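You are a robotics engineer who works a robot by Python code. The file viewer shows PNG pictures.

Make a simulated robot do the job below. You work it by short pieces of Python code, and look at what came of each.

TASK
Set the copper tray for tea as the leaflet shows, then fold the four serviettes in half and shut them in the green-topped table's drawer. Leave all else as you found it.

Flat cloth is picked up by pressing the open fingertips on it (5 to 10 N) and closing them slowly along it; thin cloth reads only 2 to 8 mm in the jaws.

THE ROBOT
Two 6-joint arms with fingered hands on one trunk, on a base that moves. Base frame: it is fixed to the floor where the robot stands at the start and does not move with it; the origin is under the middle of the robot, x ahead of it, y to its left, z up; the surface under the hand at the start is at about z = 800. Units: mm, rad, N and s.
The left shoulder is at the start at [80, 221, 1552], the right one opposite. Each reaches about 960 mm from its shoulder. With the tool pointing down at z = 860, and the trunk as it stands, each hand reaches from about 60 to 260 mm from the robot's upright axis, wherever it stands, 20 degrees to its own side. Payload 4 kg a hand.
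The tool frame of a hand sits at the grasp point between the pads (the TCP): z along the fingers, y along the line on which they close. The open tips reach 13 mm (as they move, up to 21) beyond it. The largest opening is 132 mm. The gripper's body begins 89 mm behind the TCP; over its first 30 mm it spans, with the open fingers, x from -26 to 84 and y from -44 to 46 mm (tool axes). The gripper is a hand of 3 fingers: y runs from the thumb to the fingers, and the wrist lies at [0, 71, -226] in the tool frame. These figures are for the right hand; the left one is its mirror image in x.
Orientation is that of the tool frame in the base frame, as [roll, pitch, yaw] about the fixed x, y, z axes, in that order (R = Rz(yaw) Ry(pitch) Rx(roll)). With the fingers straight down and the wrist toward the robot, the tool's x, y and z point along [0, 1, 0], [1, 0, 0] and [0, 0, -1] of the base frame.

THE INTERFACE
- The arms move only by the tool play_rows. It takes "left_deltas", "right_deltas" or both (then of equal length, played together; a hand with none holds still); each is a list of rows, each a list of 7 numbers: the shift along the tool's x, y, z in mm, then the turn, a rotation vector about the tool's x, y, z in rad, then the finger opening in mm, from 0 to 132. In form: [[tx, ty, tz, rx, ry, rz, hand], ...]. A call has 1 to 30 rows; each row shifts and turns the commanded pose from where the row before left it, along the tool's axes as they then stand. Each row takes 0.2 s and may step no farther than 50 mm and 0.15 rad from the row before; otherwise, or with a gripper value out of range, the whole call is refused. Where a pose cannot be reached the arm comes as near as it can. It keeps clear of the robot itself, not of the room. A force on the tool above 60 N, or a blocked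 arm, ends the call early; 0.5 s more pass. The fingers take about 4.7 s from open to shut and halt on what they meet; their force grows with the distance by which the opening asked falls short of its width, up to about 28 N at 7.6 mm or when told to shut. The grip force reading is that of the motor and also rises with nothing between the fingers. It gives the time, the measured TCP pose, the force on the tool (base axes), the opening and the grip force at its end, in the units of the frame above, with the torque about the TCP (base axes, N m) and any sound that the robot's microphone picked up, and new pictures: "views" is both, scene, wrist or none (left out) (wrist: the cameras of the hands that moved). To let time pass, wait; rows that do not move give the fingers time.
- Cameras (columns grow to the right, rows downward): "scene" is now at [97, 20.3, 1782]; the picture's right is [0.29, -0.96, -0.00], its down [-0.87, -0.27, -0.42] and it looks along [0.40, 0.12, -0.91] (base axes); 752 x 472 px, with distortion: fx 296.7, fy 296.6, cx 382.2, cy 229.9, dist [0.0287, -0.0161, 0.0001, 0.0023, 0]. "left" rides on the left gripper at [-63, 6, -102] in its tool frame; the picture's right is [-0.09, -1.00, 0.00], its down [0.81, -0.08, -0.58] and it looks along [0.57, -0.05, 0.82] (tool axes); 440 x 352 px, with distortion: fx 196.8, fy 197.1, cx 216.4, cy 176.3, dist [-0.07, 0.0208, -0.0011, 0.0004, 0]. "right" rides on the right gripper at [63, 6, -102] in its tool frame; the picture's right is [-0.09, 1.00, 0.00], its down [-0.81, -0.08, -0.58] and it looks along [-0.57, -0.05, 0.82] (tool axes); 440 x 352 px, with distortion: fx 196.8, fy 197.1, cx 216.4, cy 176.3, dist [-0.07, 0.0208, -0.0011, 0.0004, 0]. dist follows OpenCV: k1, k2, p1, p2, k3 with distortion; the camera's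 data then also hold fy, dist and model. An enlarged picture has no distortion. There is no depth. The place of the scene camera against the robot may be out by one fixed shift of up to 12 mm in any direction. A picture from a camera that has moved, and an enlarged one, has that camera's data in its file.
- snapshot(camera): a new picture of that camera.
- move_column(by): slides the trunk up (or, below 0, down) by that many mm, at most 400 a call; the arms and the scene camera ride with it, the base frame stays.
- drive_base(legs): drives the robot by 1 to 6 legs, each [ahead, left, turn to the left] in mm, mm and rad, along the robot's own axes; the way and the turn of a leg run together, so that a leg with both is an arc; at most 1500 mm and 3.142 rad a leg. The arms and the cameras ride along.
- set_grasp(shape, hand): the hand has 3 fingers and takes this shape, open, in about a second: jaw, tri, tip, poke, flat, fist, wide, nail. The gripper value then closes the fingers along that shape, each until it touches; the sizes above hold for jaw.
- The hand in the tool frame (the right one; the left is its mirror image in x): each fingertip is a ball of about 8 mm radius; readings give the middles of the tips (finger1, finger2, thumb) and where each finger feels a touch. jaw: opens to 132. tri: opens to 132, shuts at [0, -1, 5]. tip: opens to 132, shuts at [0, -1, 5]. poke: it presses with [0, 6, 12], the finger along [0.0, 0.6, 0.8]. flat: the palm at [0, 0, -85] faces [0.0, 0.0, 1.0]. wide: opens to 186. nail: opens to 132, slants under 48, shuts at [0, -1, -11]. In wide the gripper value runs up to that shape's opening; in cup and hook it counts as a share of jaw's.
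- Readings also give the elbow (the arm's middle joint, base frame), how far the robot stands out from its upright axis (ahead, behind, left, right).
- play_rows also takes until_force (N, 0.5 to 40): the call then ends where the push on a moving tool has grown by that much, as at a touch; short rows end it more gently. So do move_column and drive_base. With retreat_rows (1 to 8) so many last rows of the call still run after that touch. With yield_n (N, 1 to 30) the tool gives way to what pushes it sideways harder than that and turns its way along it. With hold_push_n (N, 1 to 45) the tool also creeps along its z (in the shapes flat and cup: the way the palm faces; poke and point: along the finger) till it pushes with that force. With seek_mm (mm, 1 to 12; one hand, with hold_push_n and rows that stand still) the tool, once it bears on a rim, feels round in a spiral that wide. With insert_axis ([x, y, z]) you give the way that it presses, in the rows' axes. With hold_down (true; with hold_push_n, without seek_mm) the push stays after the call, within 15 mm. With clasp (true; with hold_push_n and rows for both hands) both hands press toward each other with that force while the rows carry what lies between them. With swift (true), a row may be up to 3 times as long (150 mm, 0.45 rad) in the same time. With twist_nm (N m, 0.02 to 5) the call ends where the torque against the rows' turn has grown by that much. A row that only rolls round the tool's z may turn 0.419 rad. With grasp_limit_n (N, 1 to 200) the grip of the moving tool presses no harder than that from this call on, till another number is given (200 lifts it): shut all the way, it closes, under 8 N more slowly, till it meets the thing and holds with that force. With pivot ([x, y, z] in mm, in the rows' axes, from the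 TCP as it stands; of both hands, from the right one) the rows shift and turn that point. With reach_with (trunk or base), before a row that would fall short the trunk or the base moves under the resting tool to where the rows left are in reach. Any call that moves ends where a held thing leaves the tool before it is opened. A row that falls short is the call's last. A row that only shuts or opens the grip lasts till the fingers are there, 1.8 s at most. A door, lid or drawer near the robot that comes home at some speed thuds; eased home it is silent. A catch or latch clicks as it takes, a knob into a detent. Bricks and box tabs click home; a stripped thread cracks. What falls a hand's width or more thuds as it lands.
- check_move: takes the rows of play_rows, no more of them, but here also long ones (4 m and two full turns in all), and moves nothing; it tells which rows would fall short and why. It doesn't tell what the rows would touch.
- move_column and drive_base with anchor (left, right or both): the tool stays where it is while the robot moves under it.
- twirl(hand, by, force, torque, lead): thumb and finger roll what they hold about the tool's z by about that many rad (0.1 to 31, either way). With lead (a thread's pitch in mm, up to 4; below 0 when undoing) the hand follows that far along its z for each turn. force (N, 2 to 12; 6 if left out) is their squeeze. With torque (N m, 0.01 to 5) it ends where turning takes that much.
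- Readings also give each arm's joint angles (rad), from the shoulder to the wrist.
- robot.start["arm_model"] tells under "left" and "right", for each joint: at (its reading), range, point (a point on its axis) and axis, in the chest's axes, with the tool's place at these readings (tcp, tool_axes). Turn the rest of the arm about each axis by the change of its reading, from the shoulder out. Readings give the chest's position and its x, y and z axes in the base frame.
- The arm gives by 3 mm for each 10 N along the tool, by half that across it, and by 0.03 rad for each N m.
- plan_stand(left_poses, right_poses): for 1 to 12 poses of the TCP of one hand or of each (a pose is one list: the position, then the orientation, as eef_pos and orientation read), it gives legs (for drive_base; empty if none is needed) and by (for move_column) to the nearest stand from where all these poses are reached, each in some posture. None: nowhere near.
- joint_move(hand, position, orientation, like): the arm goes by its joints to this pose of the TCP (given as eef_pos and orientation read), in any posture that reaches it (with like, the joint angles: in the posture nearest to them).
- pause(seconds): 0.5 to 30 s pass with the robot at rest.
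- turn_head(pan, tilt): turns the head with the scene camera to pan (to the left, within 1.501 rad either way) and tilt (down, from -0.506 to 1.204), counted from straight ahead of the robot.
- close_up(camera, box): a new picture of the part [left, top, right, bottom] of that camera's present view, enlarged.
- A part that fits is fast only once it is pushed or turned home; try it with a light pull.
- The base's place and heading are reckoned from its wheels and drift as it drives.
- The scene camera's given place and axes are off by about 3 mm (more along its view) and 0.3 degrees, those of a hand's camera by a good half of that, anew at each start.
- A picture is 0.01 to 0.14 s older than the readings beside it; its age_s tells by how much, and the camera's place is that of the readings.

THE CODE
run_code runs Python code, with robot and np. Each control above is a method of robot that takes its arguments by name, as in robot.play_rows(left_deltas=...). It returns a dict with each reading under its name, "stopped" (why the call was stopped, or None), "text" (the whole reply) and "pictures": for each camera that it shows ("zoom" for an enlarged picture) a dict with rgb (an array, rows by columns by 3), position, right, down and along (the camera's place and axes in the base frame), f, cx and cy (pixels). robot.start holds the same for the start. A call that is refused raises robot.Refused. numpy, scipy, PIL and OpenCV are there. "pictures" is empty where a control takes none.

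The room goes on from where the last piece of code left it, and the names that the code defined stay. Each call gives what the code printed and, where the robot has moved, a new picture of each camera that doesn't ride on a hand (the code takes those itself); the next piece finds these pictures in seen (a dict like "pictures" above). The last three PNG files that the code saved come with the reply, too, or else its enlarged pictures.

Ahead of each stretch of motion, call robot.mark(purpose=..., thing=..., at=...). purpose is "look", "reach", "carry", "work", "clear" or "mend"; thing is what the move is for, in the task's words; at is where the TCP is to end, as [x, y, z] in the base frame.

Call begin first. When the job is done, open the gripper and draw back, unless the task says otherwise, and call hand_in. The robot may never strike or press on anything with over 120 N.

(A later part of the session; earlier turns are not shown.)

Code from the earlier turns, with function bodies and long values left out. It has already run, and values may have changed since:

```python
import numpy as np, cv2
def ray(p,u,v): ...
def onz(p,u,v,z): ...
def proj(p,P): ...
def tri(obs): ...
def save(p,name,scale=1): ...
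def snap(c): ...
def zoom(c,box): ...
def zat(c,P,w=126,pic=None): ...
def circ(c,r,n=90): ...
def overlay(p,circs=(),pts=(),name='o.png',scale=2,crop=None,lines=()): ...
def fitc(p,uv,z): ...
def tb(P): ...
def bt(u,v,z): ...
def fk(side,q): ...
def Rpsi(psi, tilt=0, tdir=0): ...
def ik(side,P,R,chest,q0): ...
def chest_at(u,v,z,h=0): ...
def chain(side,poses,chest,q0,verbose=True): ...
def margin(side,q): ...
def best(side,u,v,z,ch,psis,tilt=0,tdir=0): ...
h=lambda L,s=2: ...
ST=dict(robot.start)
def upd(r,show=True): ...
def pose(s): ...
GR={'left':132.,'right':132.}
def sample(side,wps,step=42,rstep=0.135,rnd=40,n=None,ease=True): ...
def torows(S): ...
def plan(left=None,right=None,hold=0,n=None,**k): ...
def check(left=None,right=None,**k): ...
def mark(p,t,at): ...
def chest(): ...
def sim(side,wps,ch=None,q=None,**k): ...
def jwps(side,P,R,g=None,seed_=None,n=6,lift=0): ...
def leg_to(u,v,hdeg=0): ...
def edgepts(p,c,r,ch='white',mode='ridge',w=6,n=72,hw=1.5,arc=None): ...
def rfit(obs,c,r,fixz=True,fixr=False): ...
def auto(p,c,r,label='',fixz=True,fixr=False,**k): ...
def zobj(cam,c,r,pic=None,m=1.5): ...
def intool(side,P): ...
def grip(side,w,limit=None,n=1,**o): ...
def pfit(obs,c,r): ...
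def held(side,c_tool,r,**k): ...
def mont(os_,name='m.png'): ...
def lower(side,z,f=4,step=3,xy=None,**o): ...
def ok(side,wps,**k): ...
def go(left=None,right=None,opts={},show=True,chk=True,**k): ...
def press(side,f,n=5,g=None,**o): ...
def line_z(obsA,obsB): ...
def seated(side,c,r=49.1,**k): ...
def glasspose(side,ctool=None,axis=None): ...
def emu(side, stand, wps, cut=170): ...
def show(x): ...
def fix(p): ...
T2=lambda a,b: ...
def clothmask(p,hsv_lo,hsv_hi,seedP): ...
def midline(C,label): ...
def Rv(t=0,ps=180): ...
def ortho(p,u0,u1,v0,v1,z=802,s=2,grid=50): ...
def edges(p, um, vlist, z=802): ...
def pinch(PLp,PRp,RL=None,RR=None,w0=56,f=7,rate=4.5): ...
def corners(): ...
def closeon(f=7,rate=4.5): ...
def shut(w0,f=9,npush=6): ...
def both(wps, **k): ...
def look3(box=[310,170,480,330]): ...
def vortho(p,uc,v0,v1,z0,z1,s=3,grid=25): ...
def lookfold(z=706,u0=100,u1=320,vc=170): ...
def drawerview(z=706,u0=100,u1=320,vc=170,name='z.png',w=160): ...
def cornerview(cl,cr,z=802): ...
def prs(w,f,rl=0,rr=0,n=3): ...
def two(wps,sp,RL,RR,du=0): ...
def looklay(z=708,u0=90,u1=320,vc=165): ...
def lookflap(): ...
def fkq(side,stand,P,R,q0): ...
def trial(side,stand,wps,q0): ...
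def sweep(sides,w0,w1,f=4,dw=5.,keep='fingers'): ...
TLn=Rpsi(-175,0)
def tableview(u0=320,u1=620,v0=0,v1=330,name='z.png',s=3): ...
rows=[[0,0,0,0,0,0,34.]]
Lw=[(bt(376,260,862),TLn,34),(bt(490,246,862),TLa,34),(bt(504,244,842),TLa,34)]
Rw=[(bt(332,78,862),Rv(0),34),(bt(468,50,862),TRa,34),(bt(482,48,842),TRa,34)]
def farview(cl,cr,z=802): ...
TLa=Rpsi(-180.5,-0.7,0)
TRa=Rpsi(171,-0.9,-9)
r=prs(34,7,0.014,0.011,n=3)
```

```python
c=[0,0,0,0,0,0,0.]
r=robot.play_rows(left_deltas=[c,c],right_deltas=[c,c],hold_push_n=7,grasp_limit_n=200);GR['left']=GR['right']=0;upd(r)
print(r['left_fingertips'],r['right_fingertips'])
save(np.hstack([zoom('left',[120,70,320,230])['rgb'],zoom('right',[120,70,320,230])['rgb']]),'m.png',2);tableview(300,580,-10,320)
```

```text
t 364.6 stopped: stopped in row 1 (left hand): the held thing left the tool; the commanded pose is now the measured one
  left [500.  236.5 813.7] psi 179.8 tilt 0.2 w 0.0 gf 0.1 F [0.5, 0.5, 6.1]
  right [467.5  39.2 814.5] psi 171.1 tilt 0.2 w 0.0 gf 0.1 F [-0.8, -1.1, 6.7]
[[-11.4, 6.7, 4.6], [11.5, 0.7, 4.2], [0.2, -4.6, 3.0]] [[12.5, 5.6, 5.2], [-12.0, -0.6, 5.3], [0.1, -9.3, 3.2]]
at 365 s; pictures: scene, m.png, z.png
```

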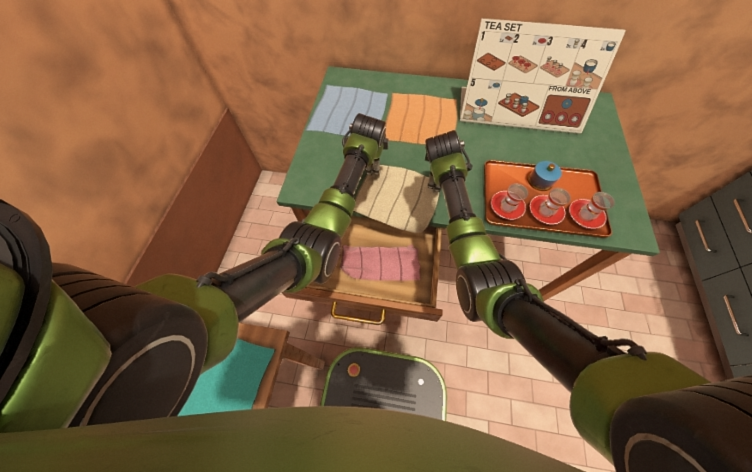

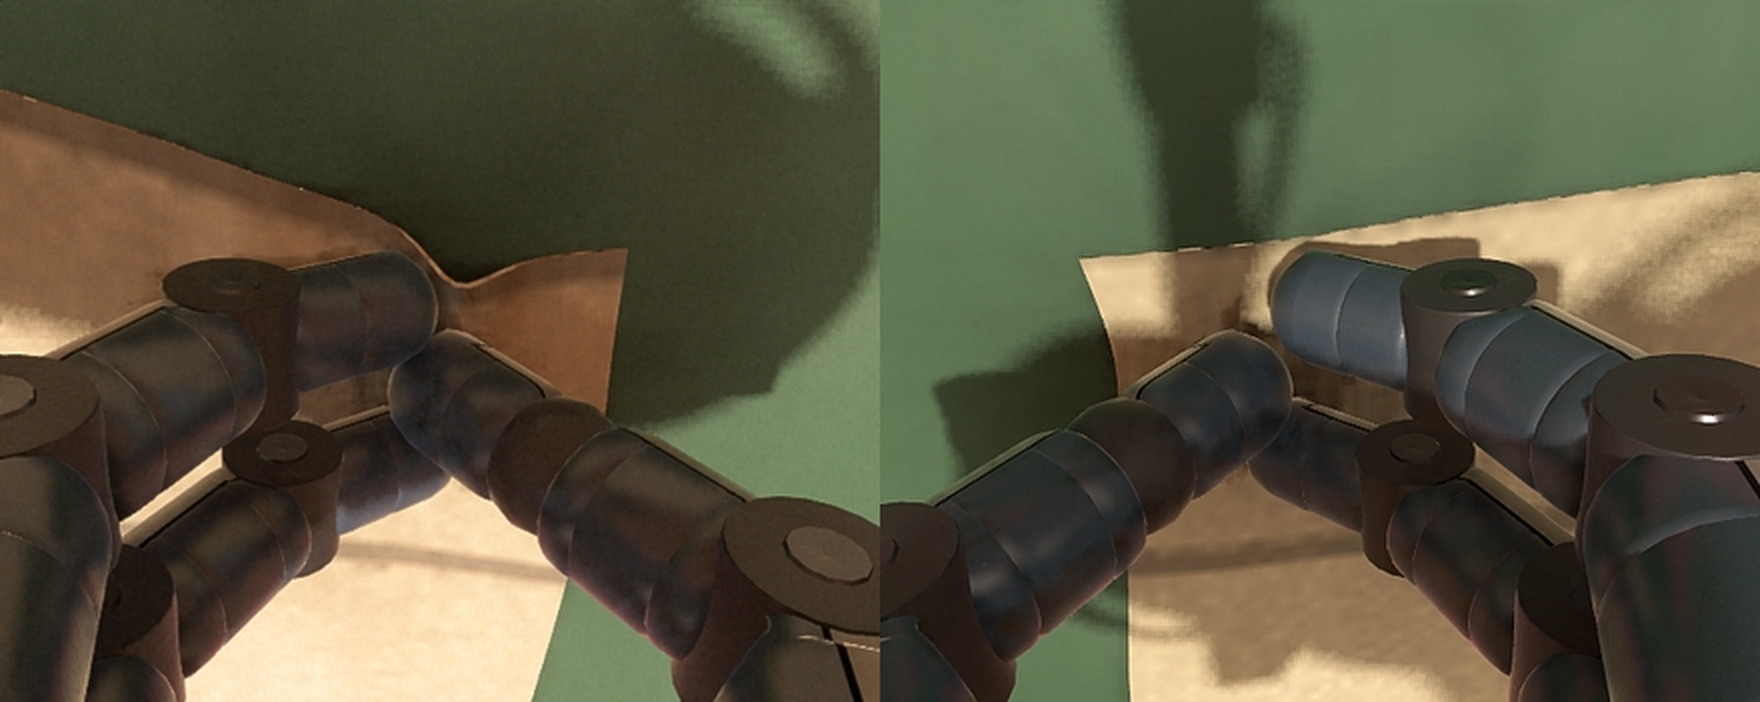

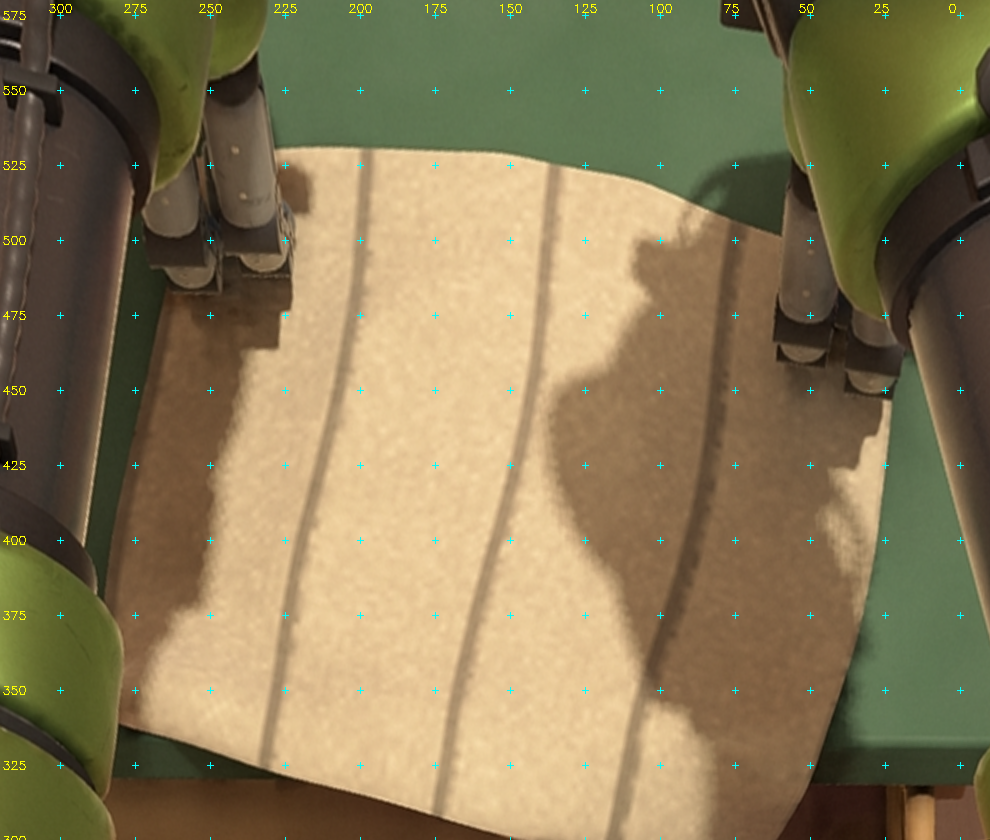

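```python
zl=zoom('left',[120,70,320,230]);zr=zoom('right',[120,70,320,230])
print(tb(onz(zl,627/2,248/2,802)),tb(onz(zl,612/2,400/2,802)),tb(onz(zr,200/2,258/2,802)),tb(onz(zr,238/2,385/2,802)))
TLa=Rpsi(-180.5,0.1,0);TRa=Rpsi(171,-0.2,-9)
mark('mend','yellow serviette',bt(476,138,814))
r=go([(bt(499,237,824),TLa,0),(bt(488,238,825),TLa,46)],[(bt(467,39,824),TRa,0),(bt(458,41,825),TRa,46)],step=8,rnd=3,hold=2)
farview((538,268),(513,22))
```

```text
[525.3 260.6 802. ] [528.6 236.  802. ] [493.9  13.1 802. ] [496.4  34.1 802. ]
t 366.1 stopped: None
  left [487.  237.8 822. ] psi 179.8 tilt 0.1 w 45.6 gf 0.1 F [-0.4, 0.5, -0.3]
  right [457.4  40.8 822.3] psi 171.1 tilt 0.4 w 45.6 gf 0.1 F [0.2, -0.2, -0.1]
at 366 s; pictures: scene, o.png, m.png
```

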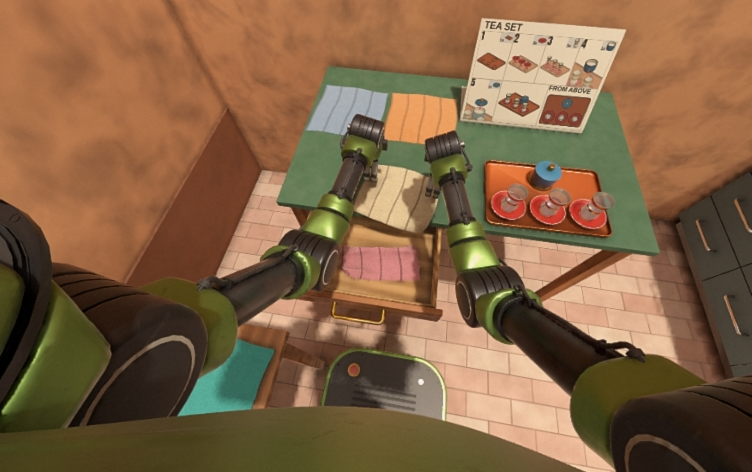

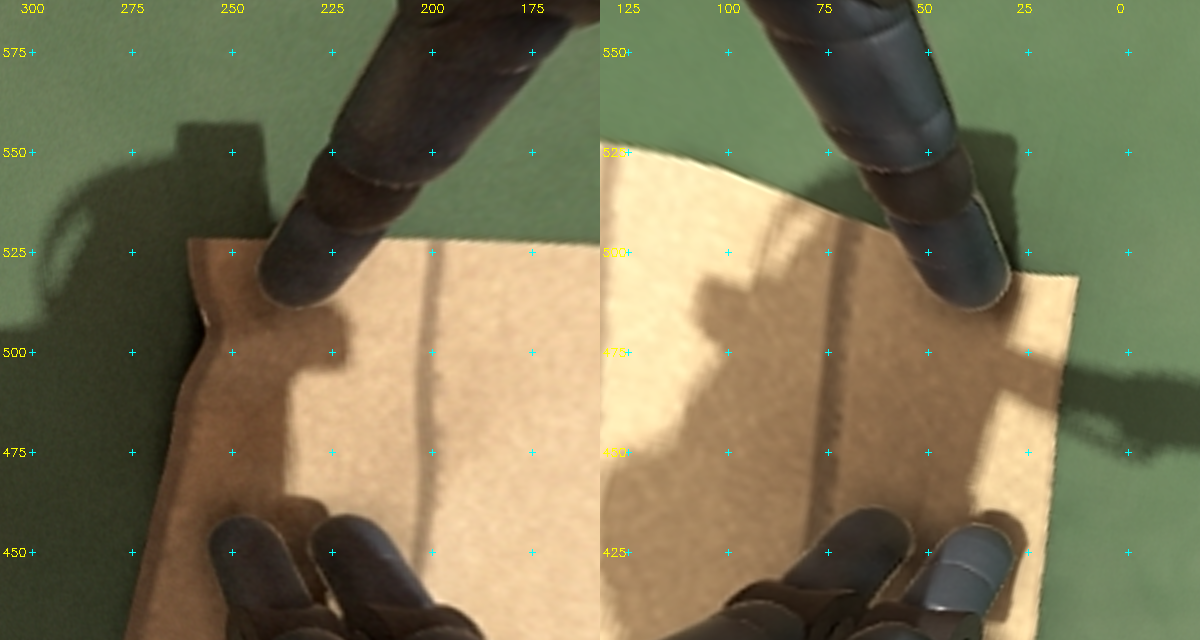

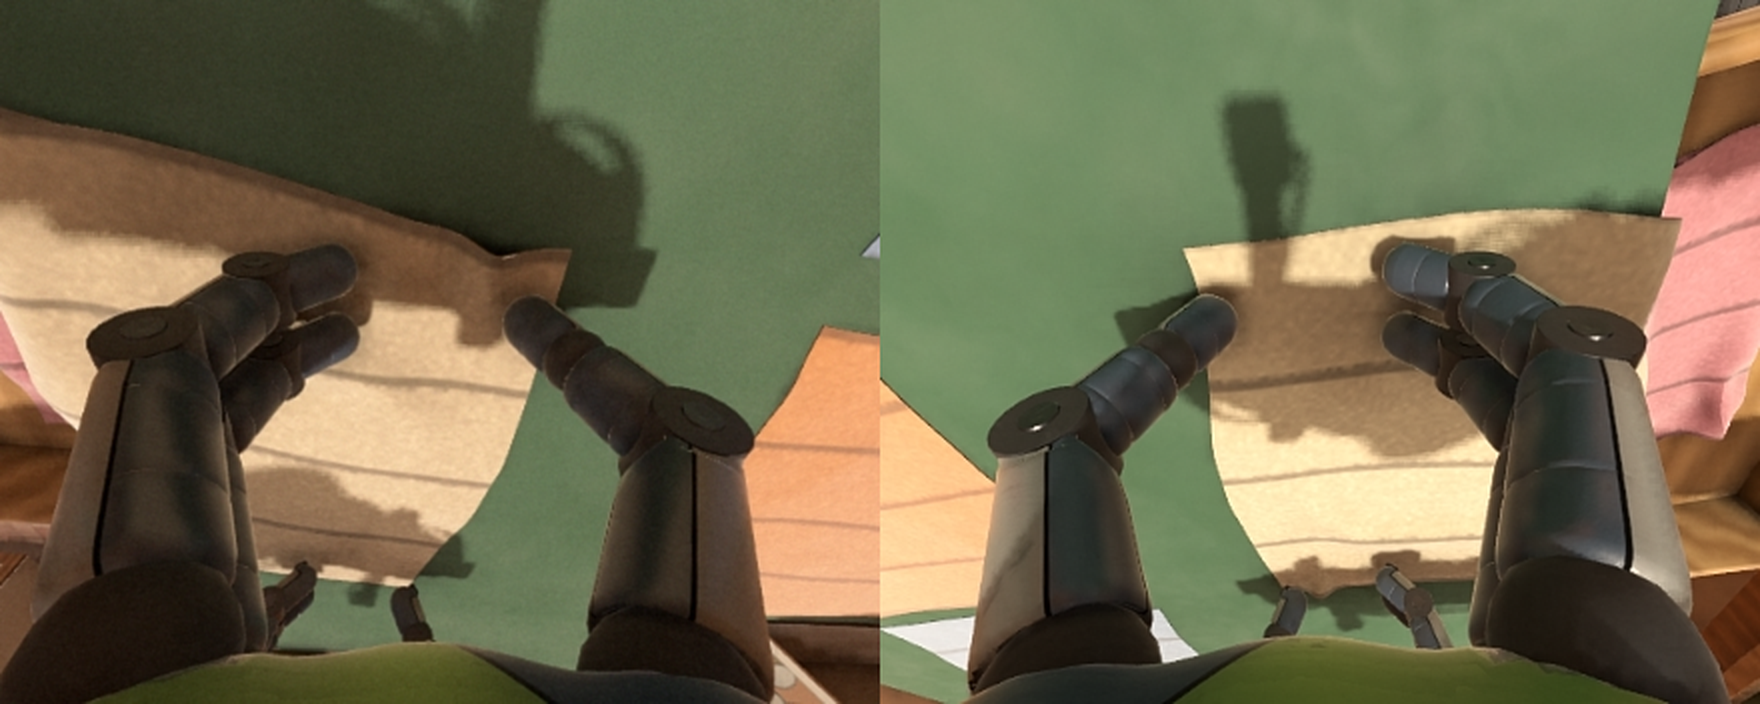

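```python
r=go([(bt(487,238,817),TLa,46)],[(bt(456,41,817),TRa,46)],step=8)
FT={s:float((pose(s)[1].T@np.array(r[s+'_wrist_torque']))[0]) for s in ('left','right')};print(FT)
r=prs(46,9,n=5)
```

```text
t 366.8 stopped: None
  left [487.  238.8 817.3] psi 179.3 tilt 0.2 w 45.9 gf 0.1 F [-0.2, 0.0, 0.2]
  right [456.6  40.8 817. ] psi 171.1 tilt 0.4 w 45.9 gf 0.0 F [0.4, -0.3, 0.1]
{'left': 0.02149939958126802, 'right': -0.08558401840586445}
t 368.4 stopped: None
  left [487.3 238.7 814.8] psi 179.2 tilt 0.2 w 44.5 gf 0.0 F [-0.4, 1.5, 10.2]
  right [456.8  40.8 815. ] psi 171.1 tilt 0.1 w 44.9 gf 0.1 F [-1.4, -1.5, 9.9]
left [[-11.4, 30.5, 4.3], [11.8, 31.2, 5.2], [0.3, -32.4, 4.3]] [-1.06, 1.26, 7.62] [-0.026, 0.025, 0.03]
right [[12.4, 31.2, 4.9], [-11.8, 30.7, 5.0], [-0.1, -32.6, 4.3]] [-0.67, -1.04, 7.52] [-0.165, -0.05, 0.02]
at 368 s; pictures: scene
```

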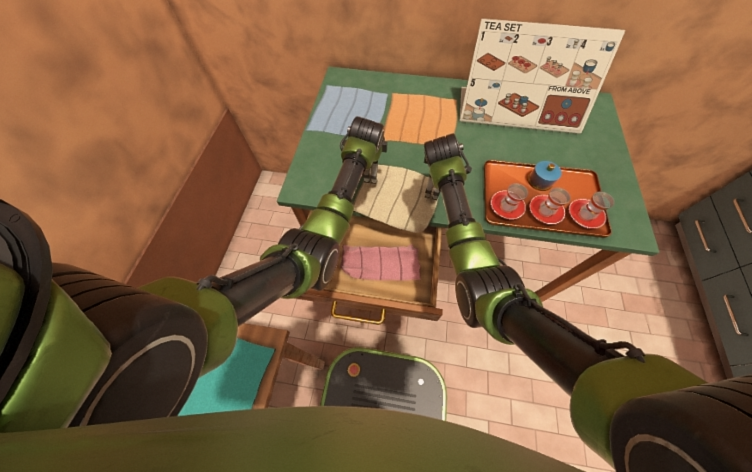

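```python
r=robot.play_rows(left_deltas=[c,c],right_deltas=[c,c],hold_push_n=9,grasp_limit_n=200);GR['left']=GR['right']=0;upd(r)
print(r['left_fingertips'],r['right_fingertips'])
save(np.hstack([zoom('left',[120,70,320,230])['rgb'],zoom('right',[120,70,320,230])['rgb']]),'m.png',2);tableview(300,580,-10,320)
```

```text
t 370.4 stopped: stopped in row 2 (right hand): the held thing left the tool; the commanded pose is now the measured one
  left [486.7 238.4 812.2] psi 179.2 tilt 0.1 w 16.0 gf 27.7 F [-1.2, 0.8, 2.5]
  right [456.5  40.8 813.6] psi 171.1 tilt 0.0 w 4.4 gf 0.1 F [0.2, -1.3, 6.5]
[[-11.6, 9.7, 2.2], [12.1, 8.7, 1.9], [-0.1, -7.0, -2.2]] [[12.0, 7.1, 4.4], [-11.6, 5.4, 4.0], [-0.7, -8.6, 3.4]]
at 372 s; pictures: scene, m.png, z.png
```

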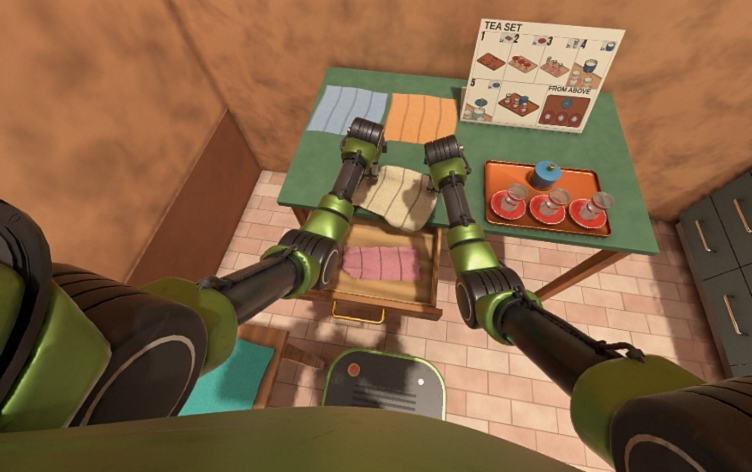

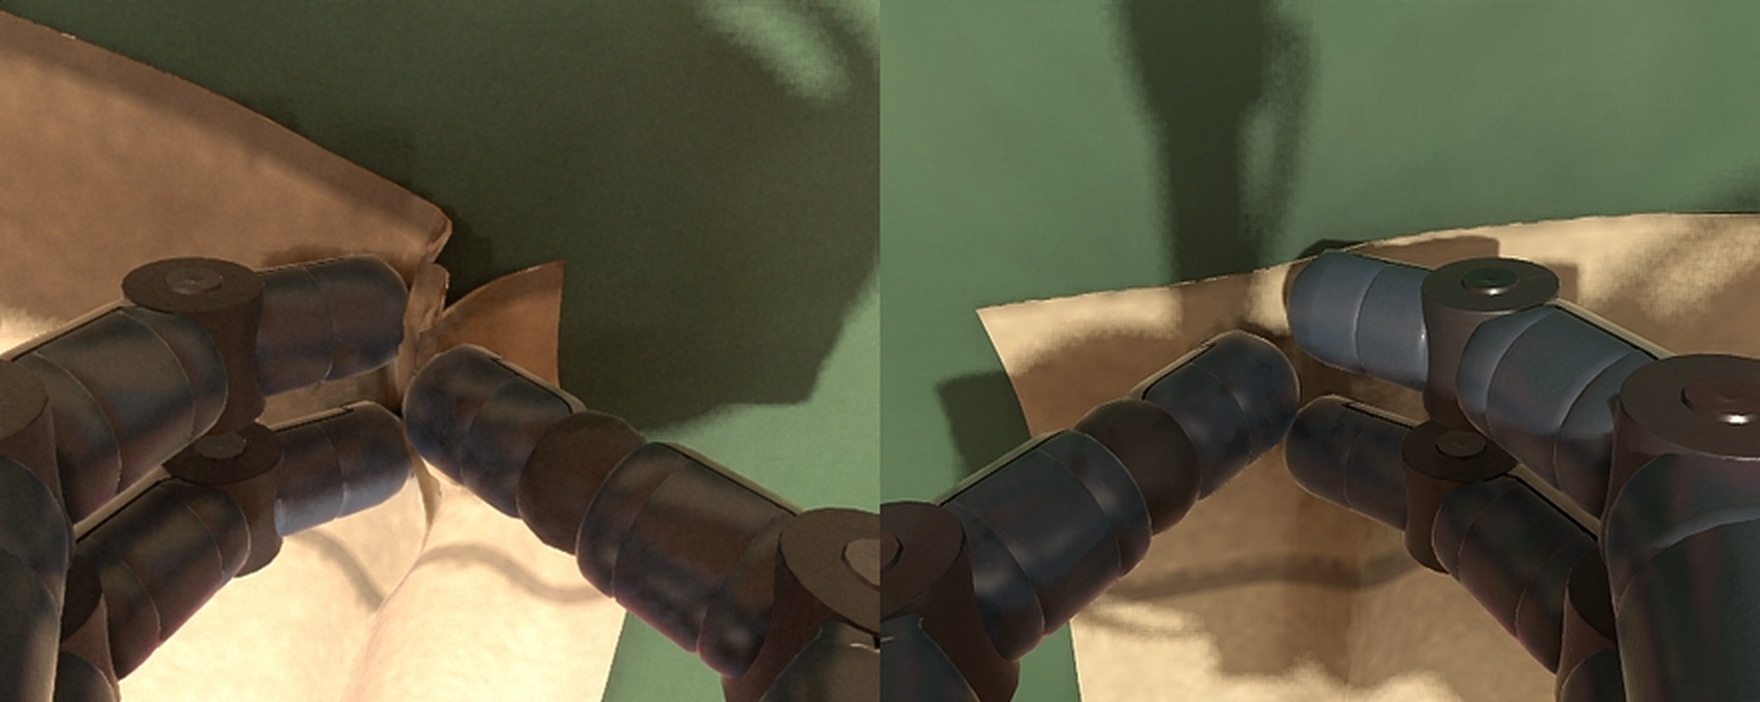

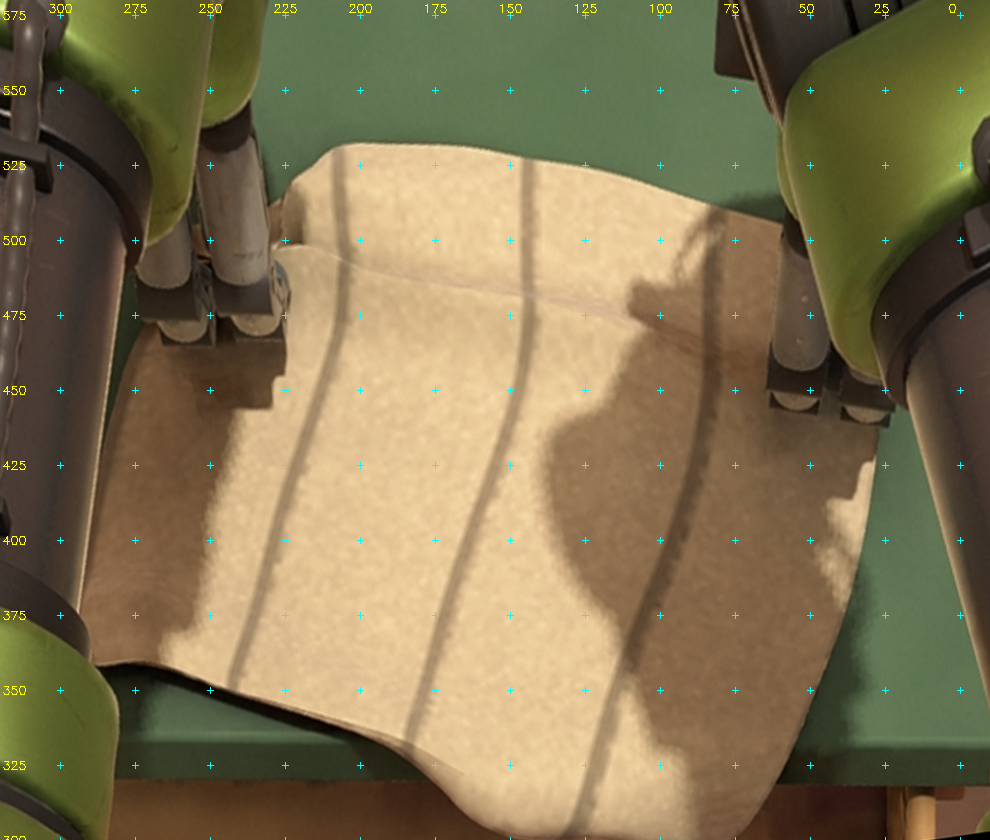

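```python
mark('mend','yellow serviette',bt(463,47,822))
r=go([(bt(487,237,828),TLa,0),(bt(487,233,840),TLa,0)],[(bt(458,42,824),TRa,4),(bt(463,47,825),TRa,40)],step=8,rnd=3,hold=2)
print(r['left_fingertips'])
farview((538,268),(513,22));tableview(300,580,-10,320)
```

```text
t 373.6 stopped: None
  left [487.  233.3 838.6] psi 179.2 tilt 0.2 w 11.6 gf 27.8 F [-0.6, 0.0, -1.0]
  right [462.4  47.  821.9] psi 171.1 tilt 0.2 w 40.5 gf 0.1 F [-0.5, -0.8, 0.3]
[[-12.6, 10.4, 3.4], [12.6, 6.8, 3.6], [0.1, -7.7, 0.2]]
at 374 s; pictures: scene, o.png, m.png, z.png
```

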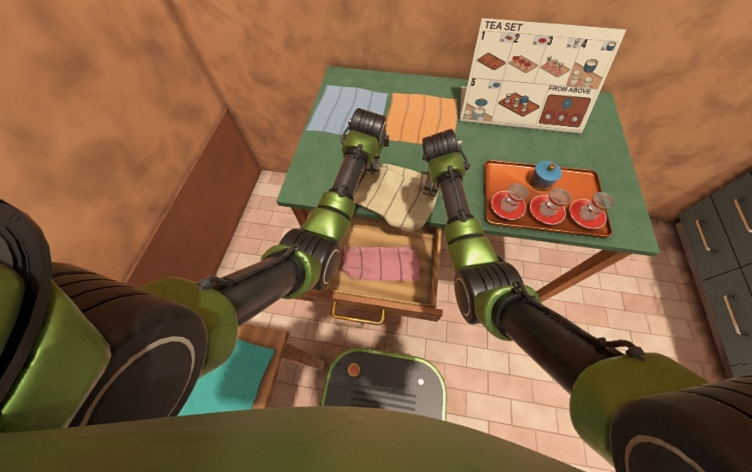

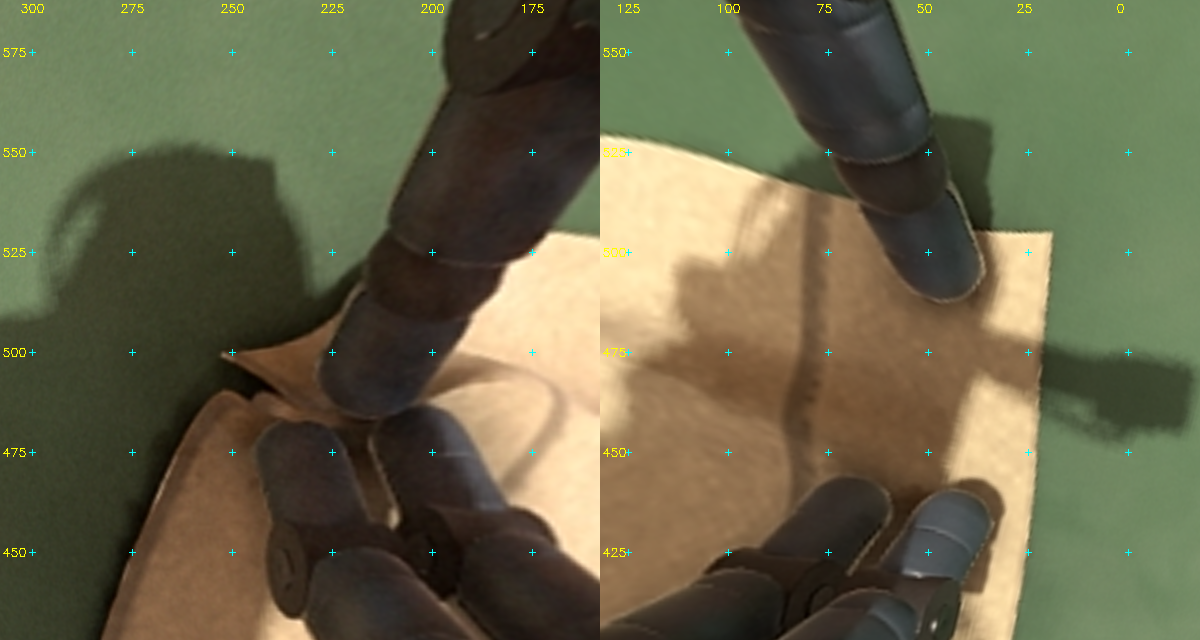

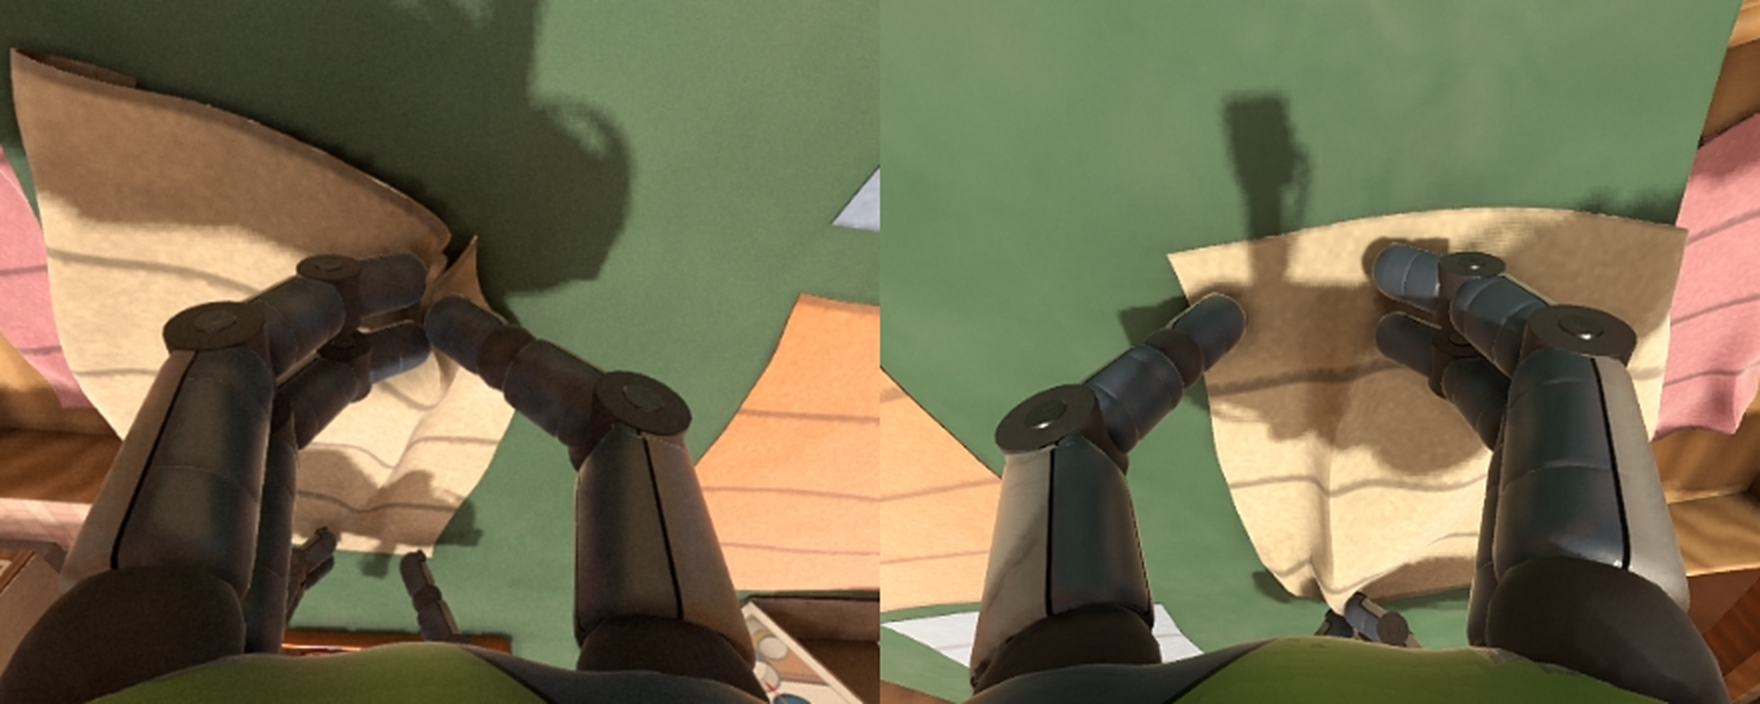

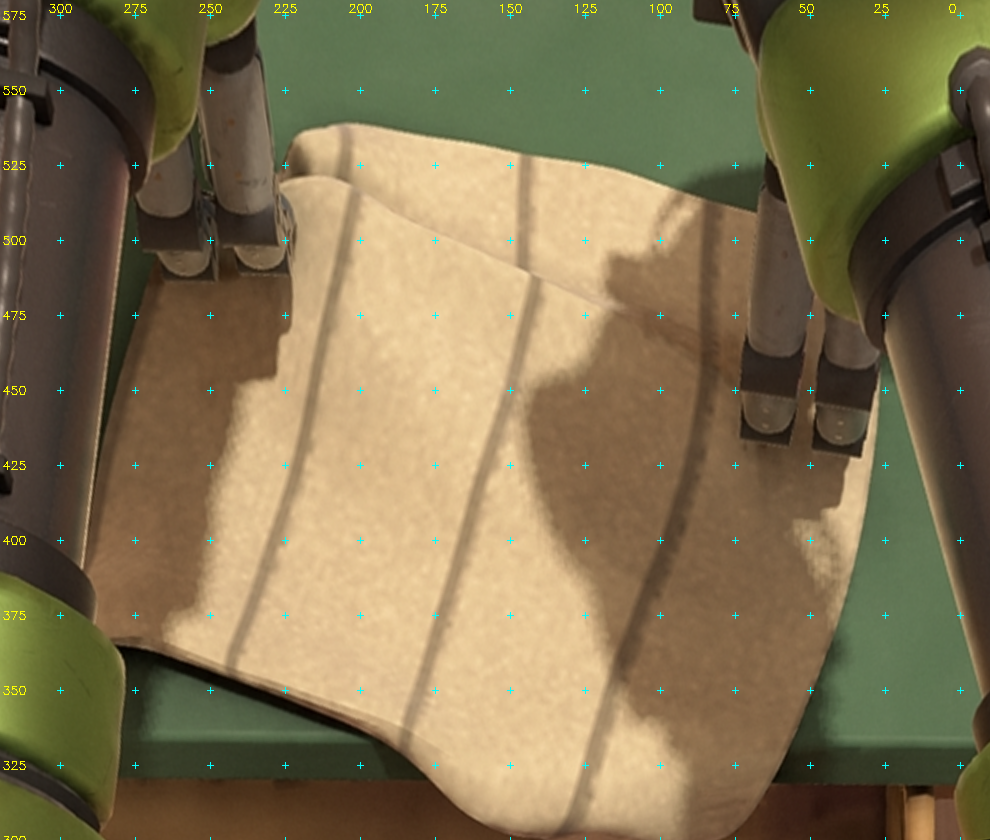

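```python
TRa=Rpsi(171,-0.3,-9)
r=go(right=[(bt(469,51,821),TRa,40),(bt(469,51,817),TRa,40)],step=8,rnd=2)
rows=[[0,0,0,0,0,0,float(w)] for w in [40]*4+[37,37,34,34,31,31,28,28]]
r=robot.play_rows(right_deltas=rows,hold_push_n=9);GR['right']=28;upd(r);print(r['right_fingertips'])
print([round(float(x),3) for x in pose('right')[1].T@np.array(r['right_wrist_torque'])])
save(zoom('right',[120,70,320,230]),'m.png',2)
```

```text
t 374.4 stopped: None
  left [487.3 233.4 838.7] psi 179.2 tilt 0.2 w 11.6 gf 27.7 F [-0.8, 0.0, -1.2]
  right [468.5  50.9 817. ] psi 171.1 tilt 0.3 w 40.5 gf 0.1 F [-0.1, -0.8, 0.0]
t 377.8 stopped: None
  left [486.5 233.4 839.2] psi 179.2 tilt 0.1 w 11.6 gf 28.6 F [-0.4, 0.6, -0.5]
  right [468.9  51.6 813.9] psi 170.7 tilt 0.5 w 25.2 gf 0.8 F [-3.0, -0.2, 9.5]
  | right_touch: [-, -, [0.0, -19.7, 14.4]]
[[12.3, 19.3, 4.0], [-12.4, 19.8, 5.5], [0.1, -18.7, 3.2]]
[-0.193, -0.038, -0.04]
at 378 s; pictures: scene, m.png
```

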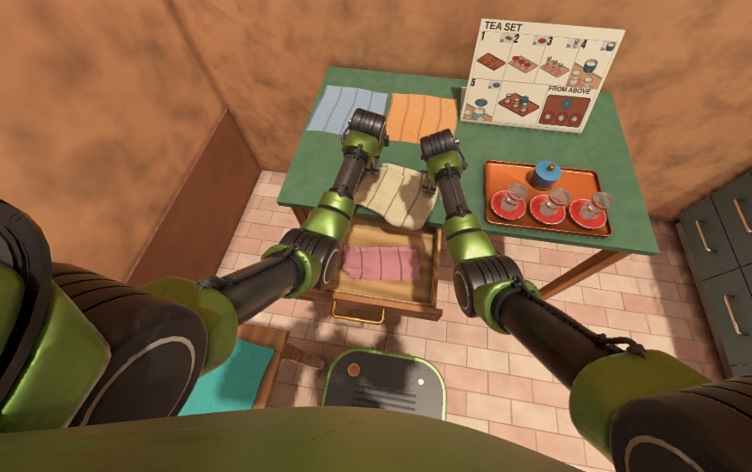

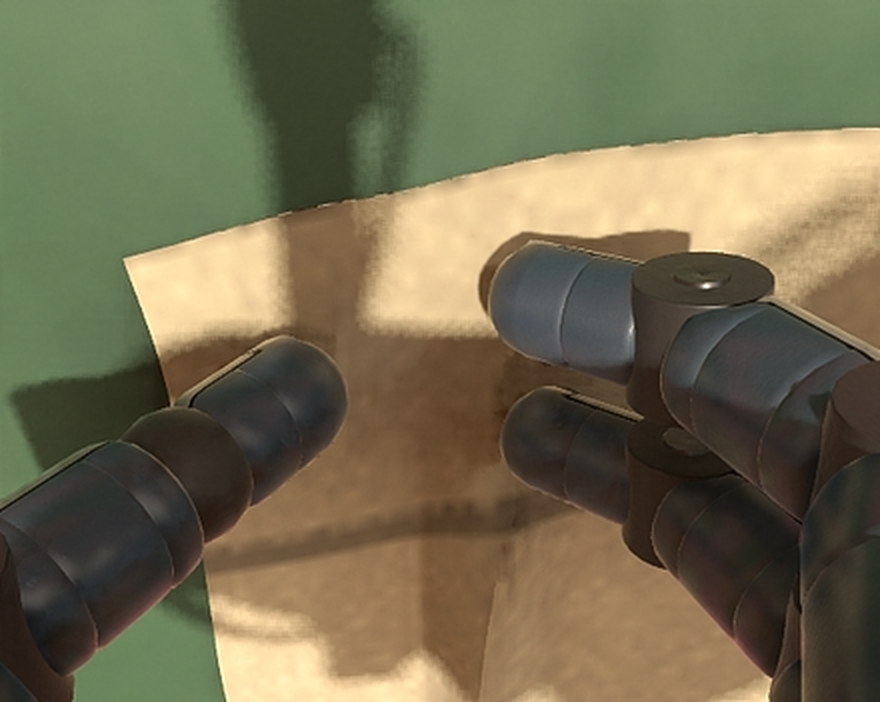

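```python
zr=zoom('right',[120,70,320,230]);print(tb(onz(zr,123/2,259/2,802)))
pl=snap('left');Pr,Rr=pose('right');print(proj(pl,Pr))
cx,cy=np.array(proj(pl,Pr)).ravel()[:2]
save(zoom('left',[int(cx-40),int(cy-25),int(cx+40),int(cy+39)]),'m.png',2)
print(ST['text'])
```

```text
[505.7  22.5 802. ]
[[192.2 276.2]]
t: 377.8
left_eef_pos: [519.4, 146.3, 839.2]
left_orientation: [3.14, 0.002, -1.758]
left_force: [-0.4, 0.6, -0.5]
left_mean force: [-0.52, 0.67, -0.82]
left_wrist_torque: [-0.1, -0.08, -0.03]
left_width: 11.6
left_grip_force: 28.6
left_shape: jaw
left_fingertips: [[-12.6, 10.4, 3.4], [12.6, 6.8, 3.6], [0.1, -7.7, 0.2]]
left_joint angles: [-0.166, 0.515, 0.0, 1.234, -0.115, -1.061, -2.967]
left_elbow: [125.0, 274.0, 1043.0]
right_eef_pos: [470.8, -29.8, 813.9]
right_orientation: [3.133, 0.0, -1.906]
right_force: [-3.0, -0.2, 9.5]
right_mean force: [-1.33, -0.78, 8.23]
right_wrist_torque: [0.1, 0.17, 0.04]
right_width: 25.2
right_grip_force: 0.8
right_shape: jaw
right_fingertips: [[12.3, 19.3, 4.0], [-12.4, 19.8, 5.5], [0.1, -18.7, 3.2]]
right_touch: [-, -, [0.0, -19.7, 14.4]]
right_joint angles: [-0.319, 0.534, 0.0, 1.133, -0.342, -1.059, -2.588]
right_elbow: [63.0, -56.0, 1047.0]
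right joints allow a turn about the tool's z of: [1.222, -0.175]
trunk travel left (down, up): [-603.0, 237.0]
robot x, y, heading: [-196.0, 146.9, -0.176]
stands out: [760.0, 290.0, 300.0, 310.0]
chest position: [-195.2, 143.2, 1350.3]
chest axes: [[0.9847, -0.1745, -0.0019], [0.1745, 0.9847, -0.0004], [0.0019, 0.0, 1.0]]
head pan, tilt: [0.15, 1.08]
at 378 s; pictures: m.png
```

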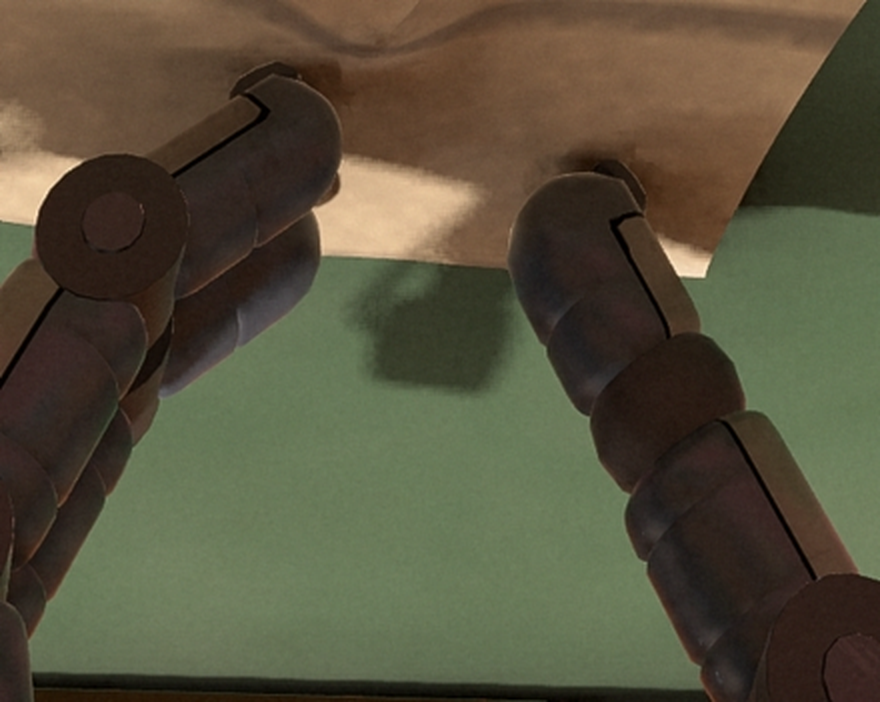

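```python
mark('mend','yellow serviette',bt(472,90,815))
r=go(right=[(bt(469,52,829),TRa,30),(bt(472,88,832),TRa,38),(bt(472,90,817),TRa,38)],step=9,rnd=6)
rows=[[0,0,0,0,0,0,float(w)] for w in [38]*3+[32,26,20,14]]
r=robot.play_rows(right_deltas=rows,hold_push_n=8);GR['right']=14;upd(r);print(r['right_fingertips'])
save(zoom('right',[100,50,340,250]),'m.png',2)
pr=snap('right');save(ortho(pr,400,550,0,150,802,s=4,grid=25)[0],'o.png',1)
```

```text
t 380.2 stopped: None
  left [486.8 233.3 839.1] psi 179.2 tilt 0.2 w 11.6 gf 28.3 F [-0.7, 0.6, -0.1]
  right [472.2  89.8 814.7] psi 171.1 tilt 0.1 w 38.8 gf 0.0 F [-0.5, -1.4, 4.0]
t 382.9 stopped: None
  left [486.7 233.5 839.2] psi 179.2 tilt 0.1 w 11.6 gf 27.6 F [-0.7, 0.3, -0.9]
  right [472.1  90.1 812. ] psi 171.2 tilt 0.1 w 11.2 gf 3.5 F [-2.5, -0.4, 6.5]
[[12.1, 9.1, 2.1], [-12.7, 8.9, 2.7], [-0.4, -6.5, 1.1]]
at 383 s; pictures: scene, m.png, o.png
```

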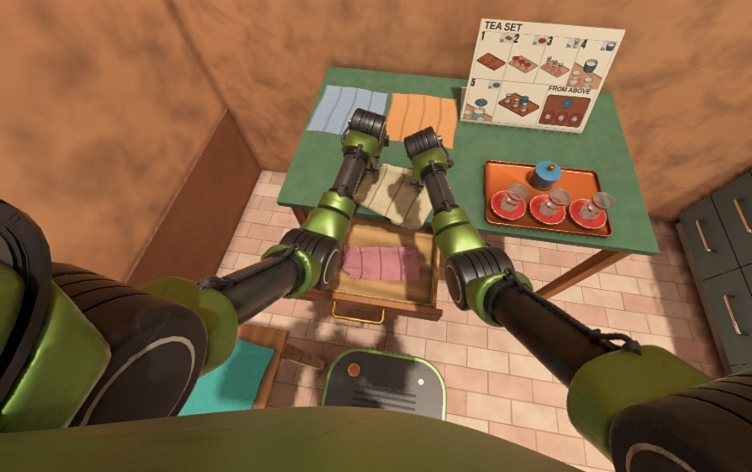

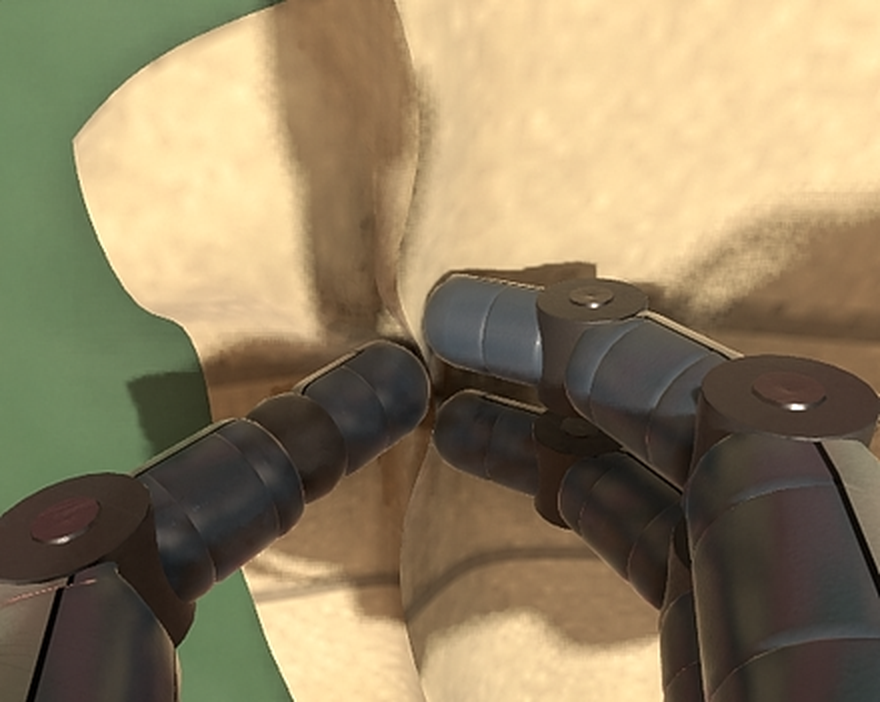

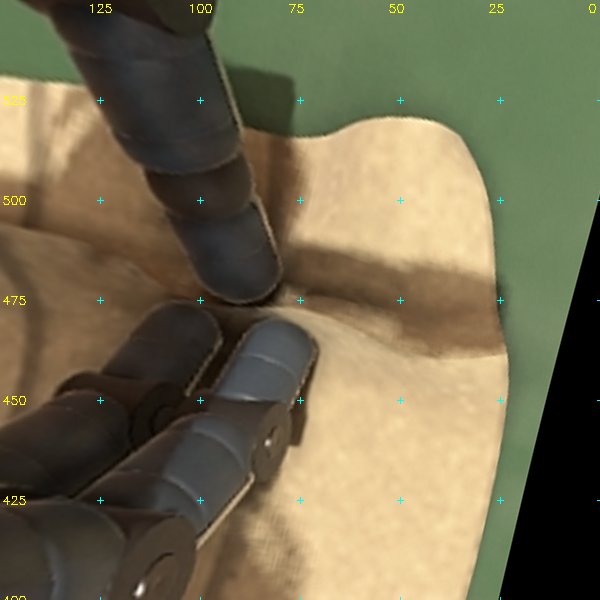

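```python
mark('mend','yellow serviette',bt(470,51,814))
r=go(right=[(bt(472,89,820),TRa,26),(bt(472,80,828),TRa,34),(bt(470,53,828),TRa,34),(bt(470,51,817),TRa,34)],step=8,rnd=6)
save(zoom('right',[100,50,340,250]),'o.png',2)
r=robot.play_rows(right_deltas=[[0,0,0,0,0,0,34.]]*3+[c,c],hold_push_n=6,grasp_limit_n=200);GR['right']=0;upd(r);print(r['right_fingertips'])
save(zoom('right',[100,50,340,250]),'m.png',2)
```

```text
t 385.8 stopped: None
  left [487.  233.3 838.9] psi 179.3 tilt 0.2 w 11.2 gf 28.4 F [-0.7, 0.6, -0.7]
  right [469.7  50.8 814.9] psi 171.2 tilt 0.6 w 33.7 gf 0.0 F [-0.3, 0.0, 2.1]
t 388.7 stopped: None
  left [486.9 233.2 838.9] psi 179.2 tilt 0.2 w 11.2 gf 27.9 F [-1.0, -0.5, -1.2]
  right [469.9  52.  814.1] psi 171.2 tilt 0.7 w 6.1 gf 28.0 F [-1.7, 0.7, 4.4]
[[11.8, 15.6, 3.6], [-11.6, 14.0, 3.1], [-0.6, 3.0, -0.1]]
at 389 s; pictures: scene, o.png, m.png
```

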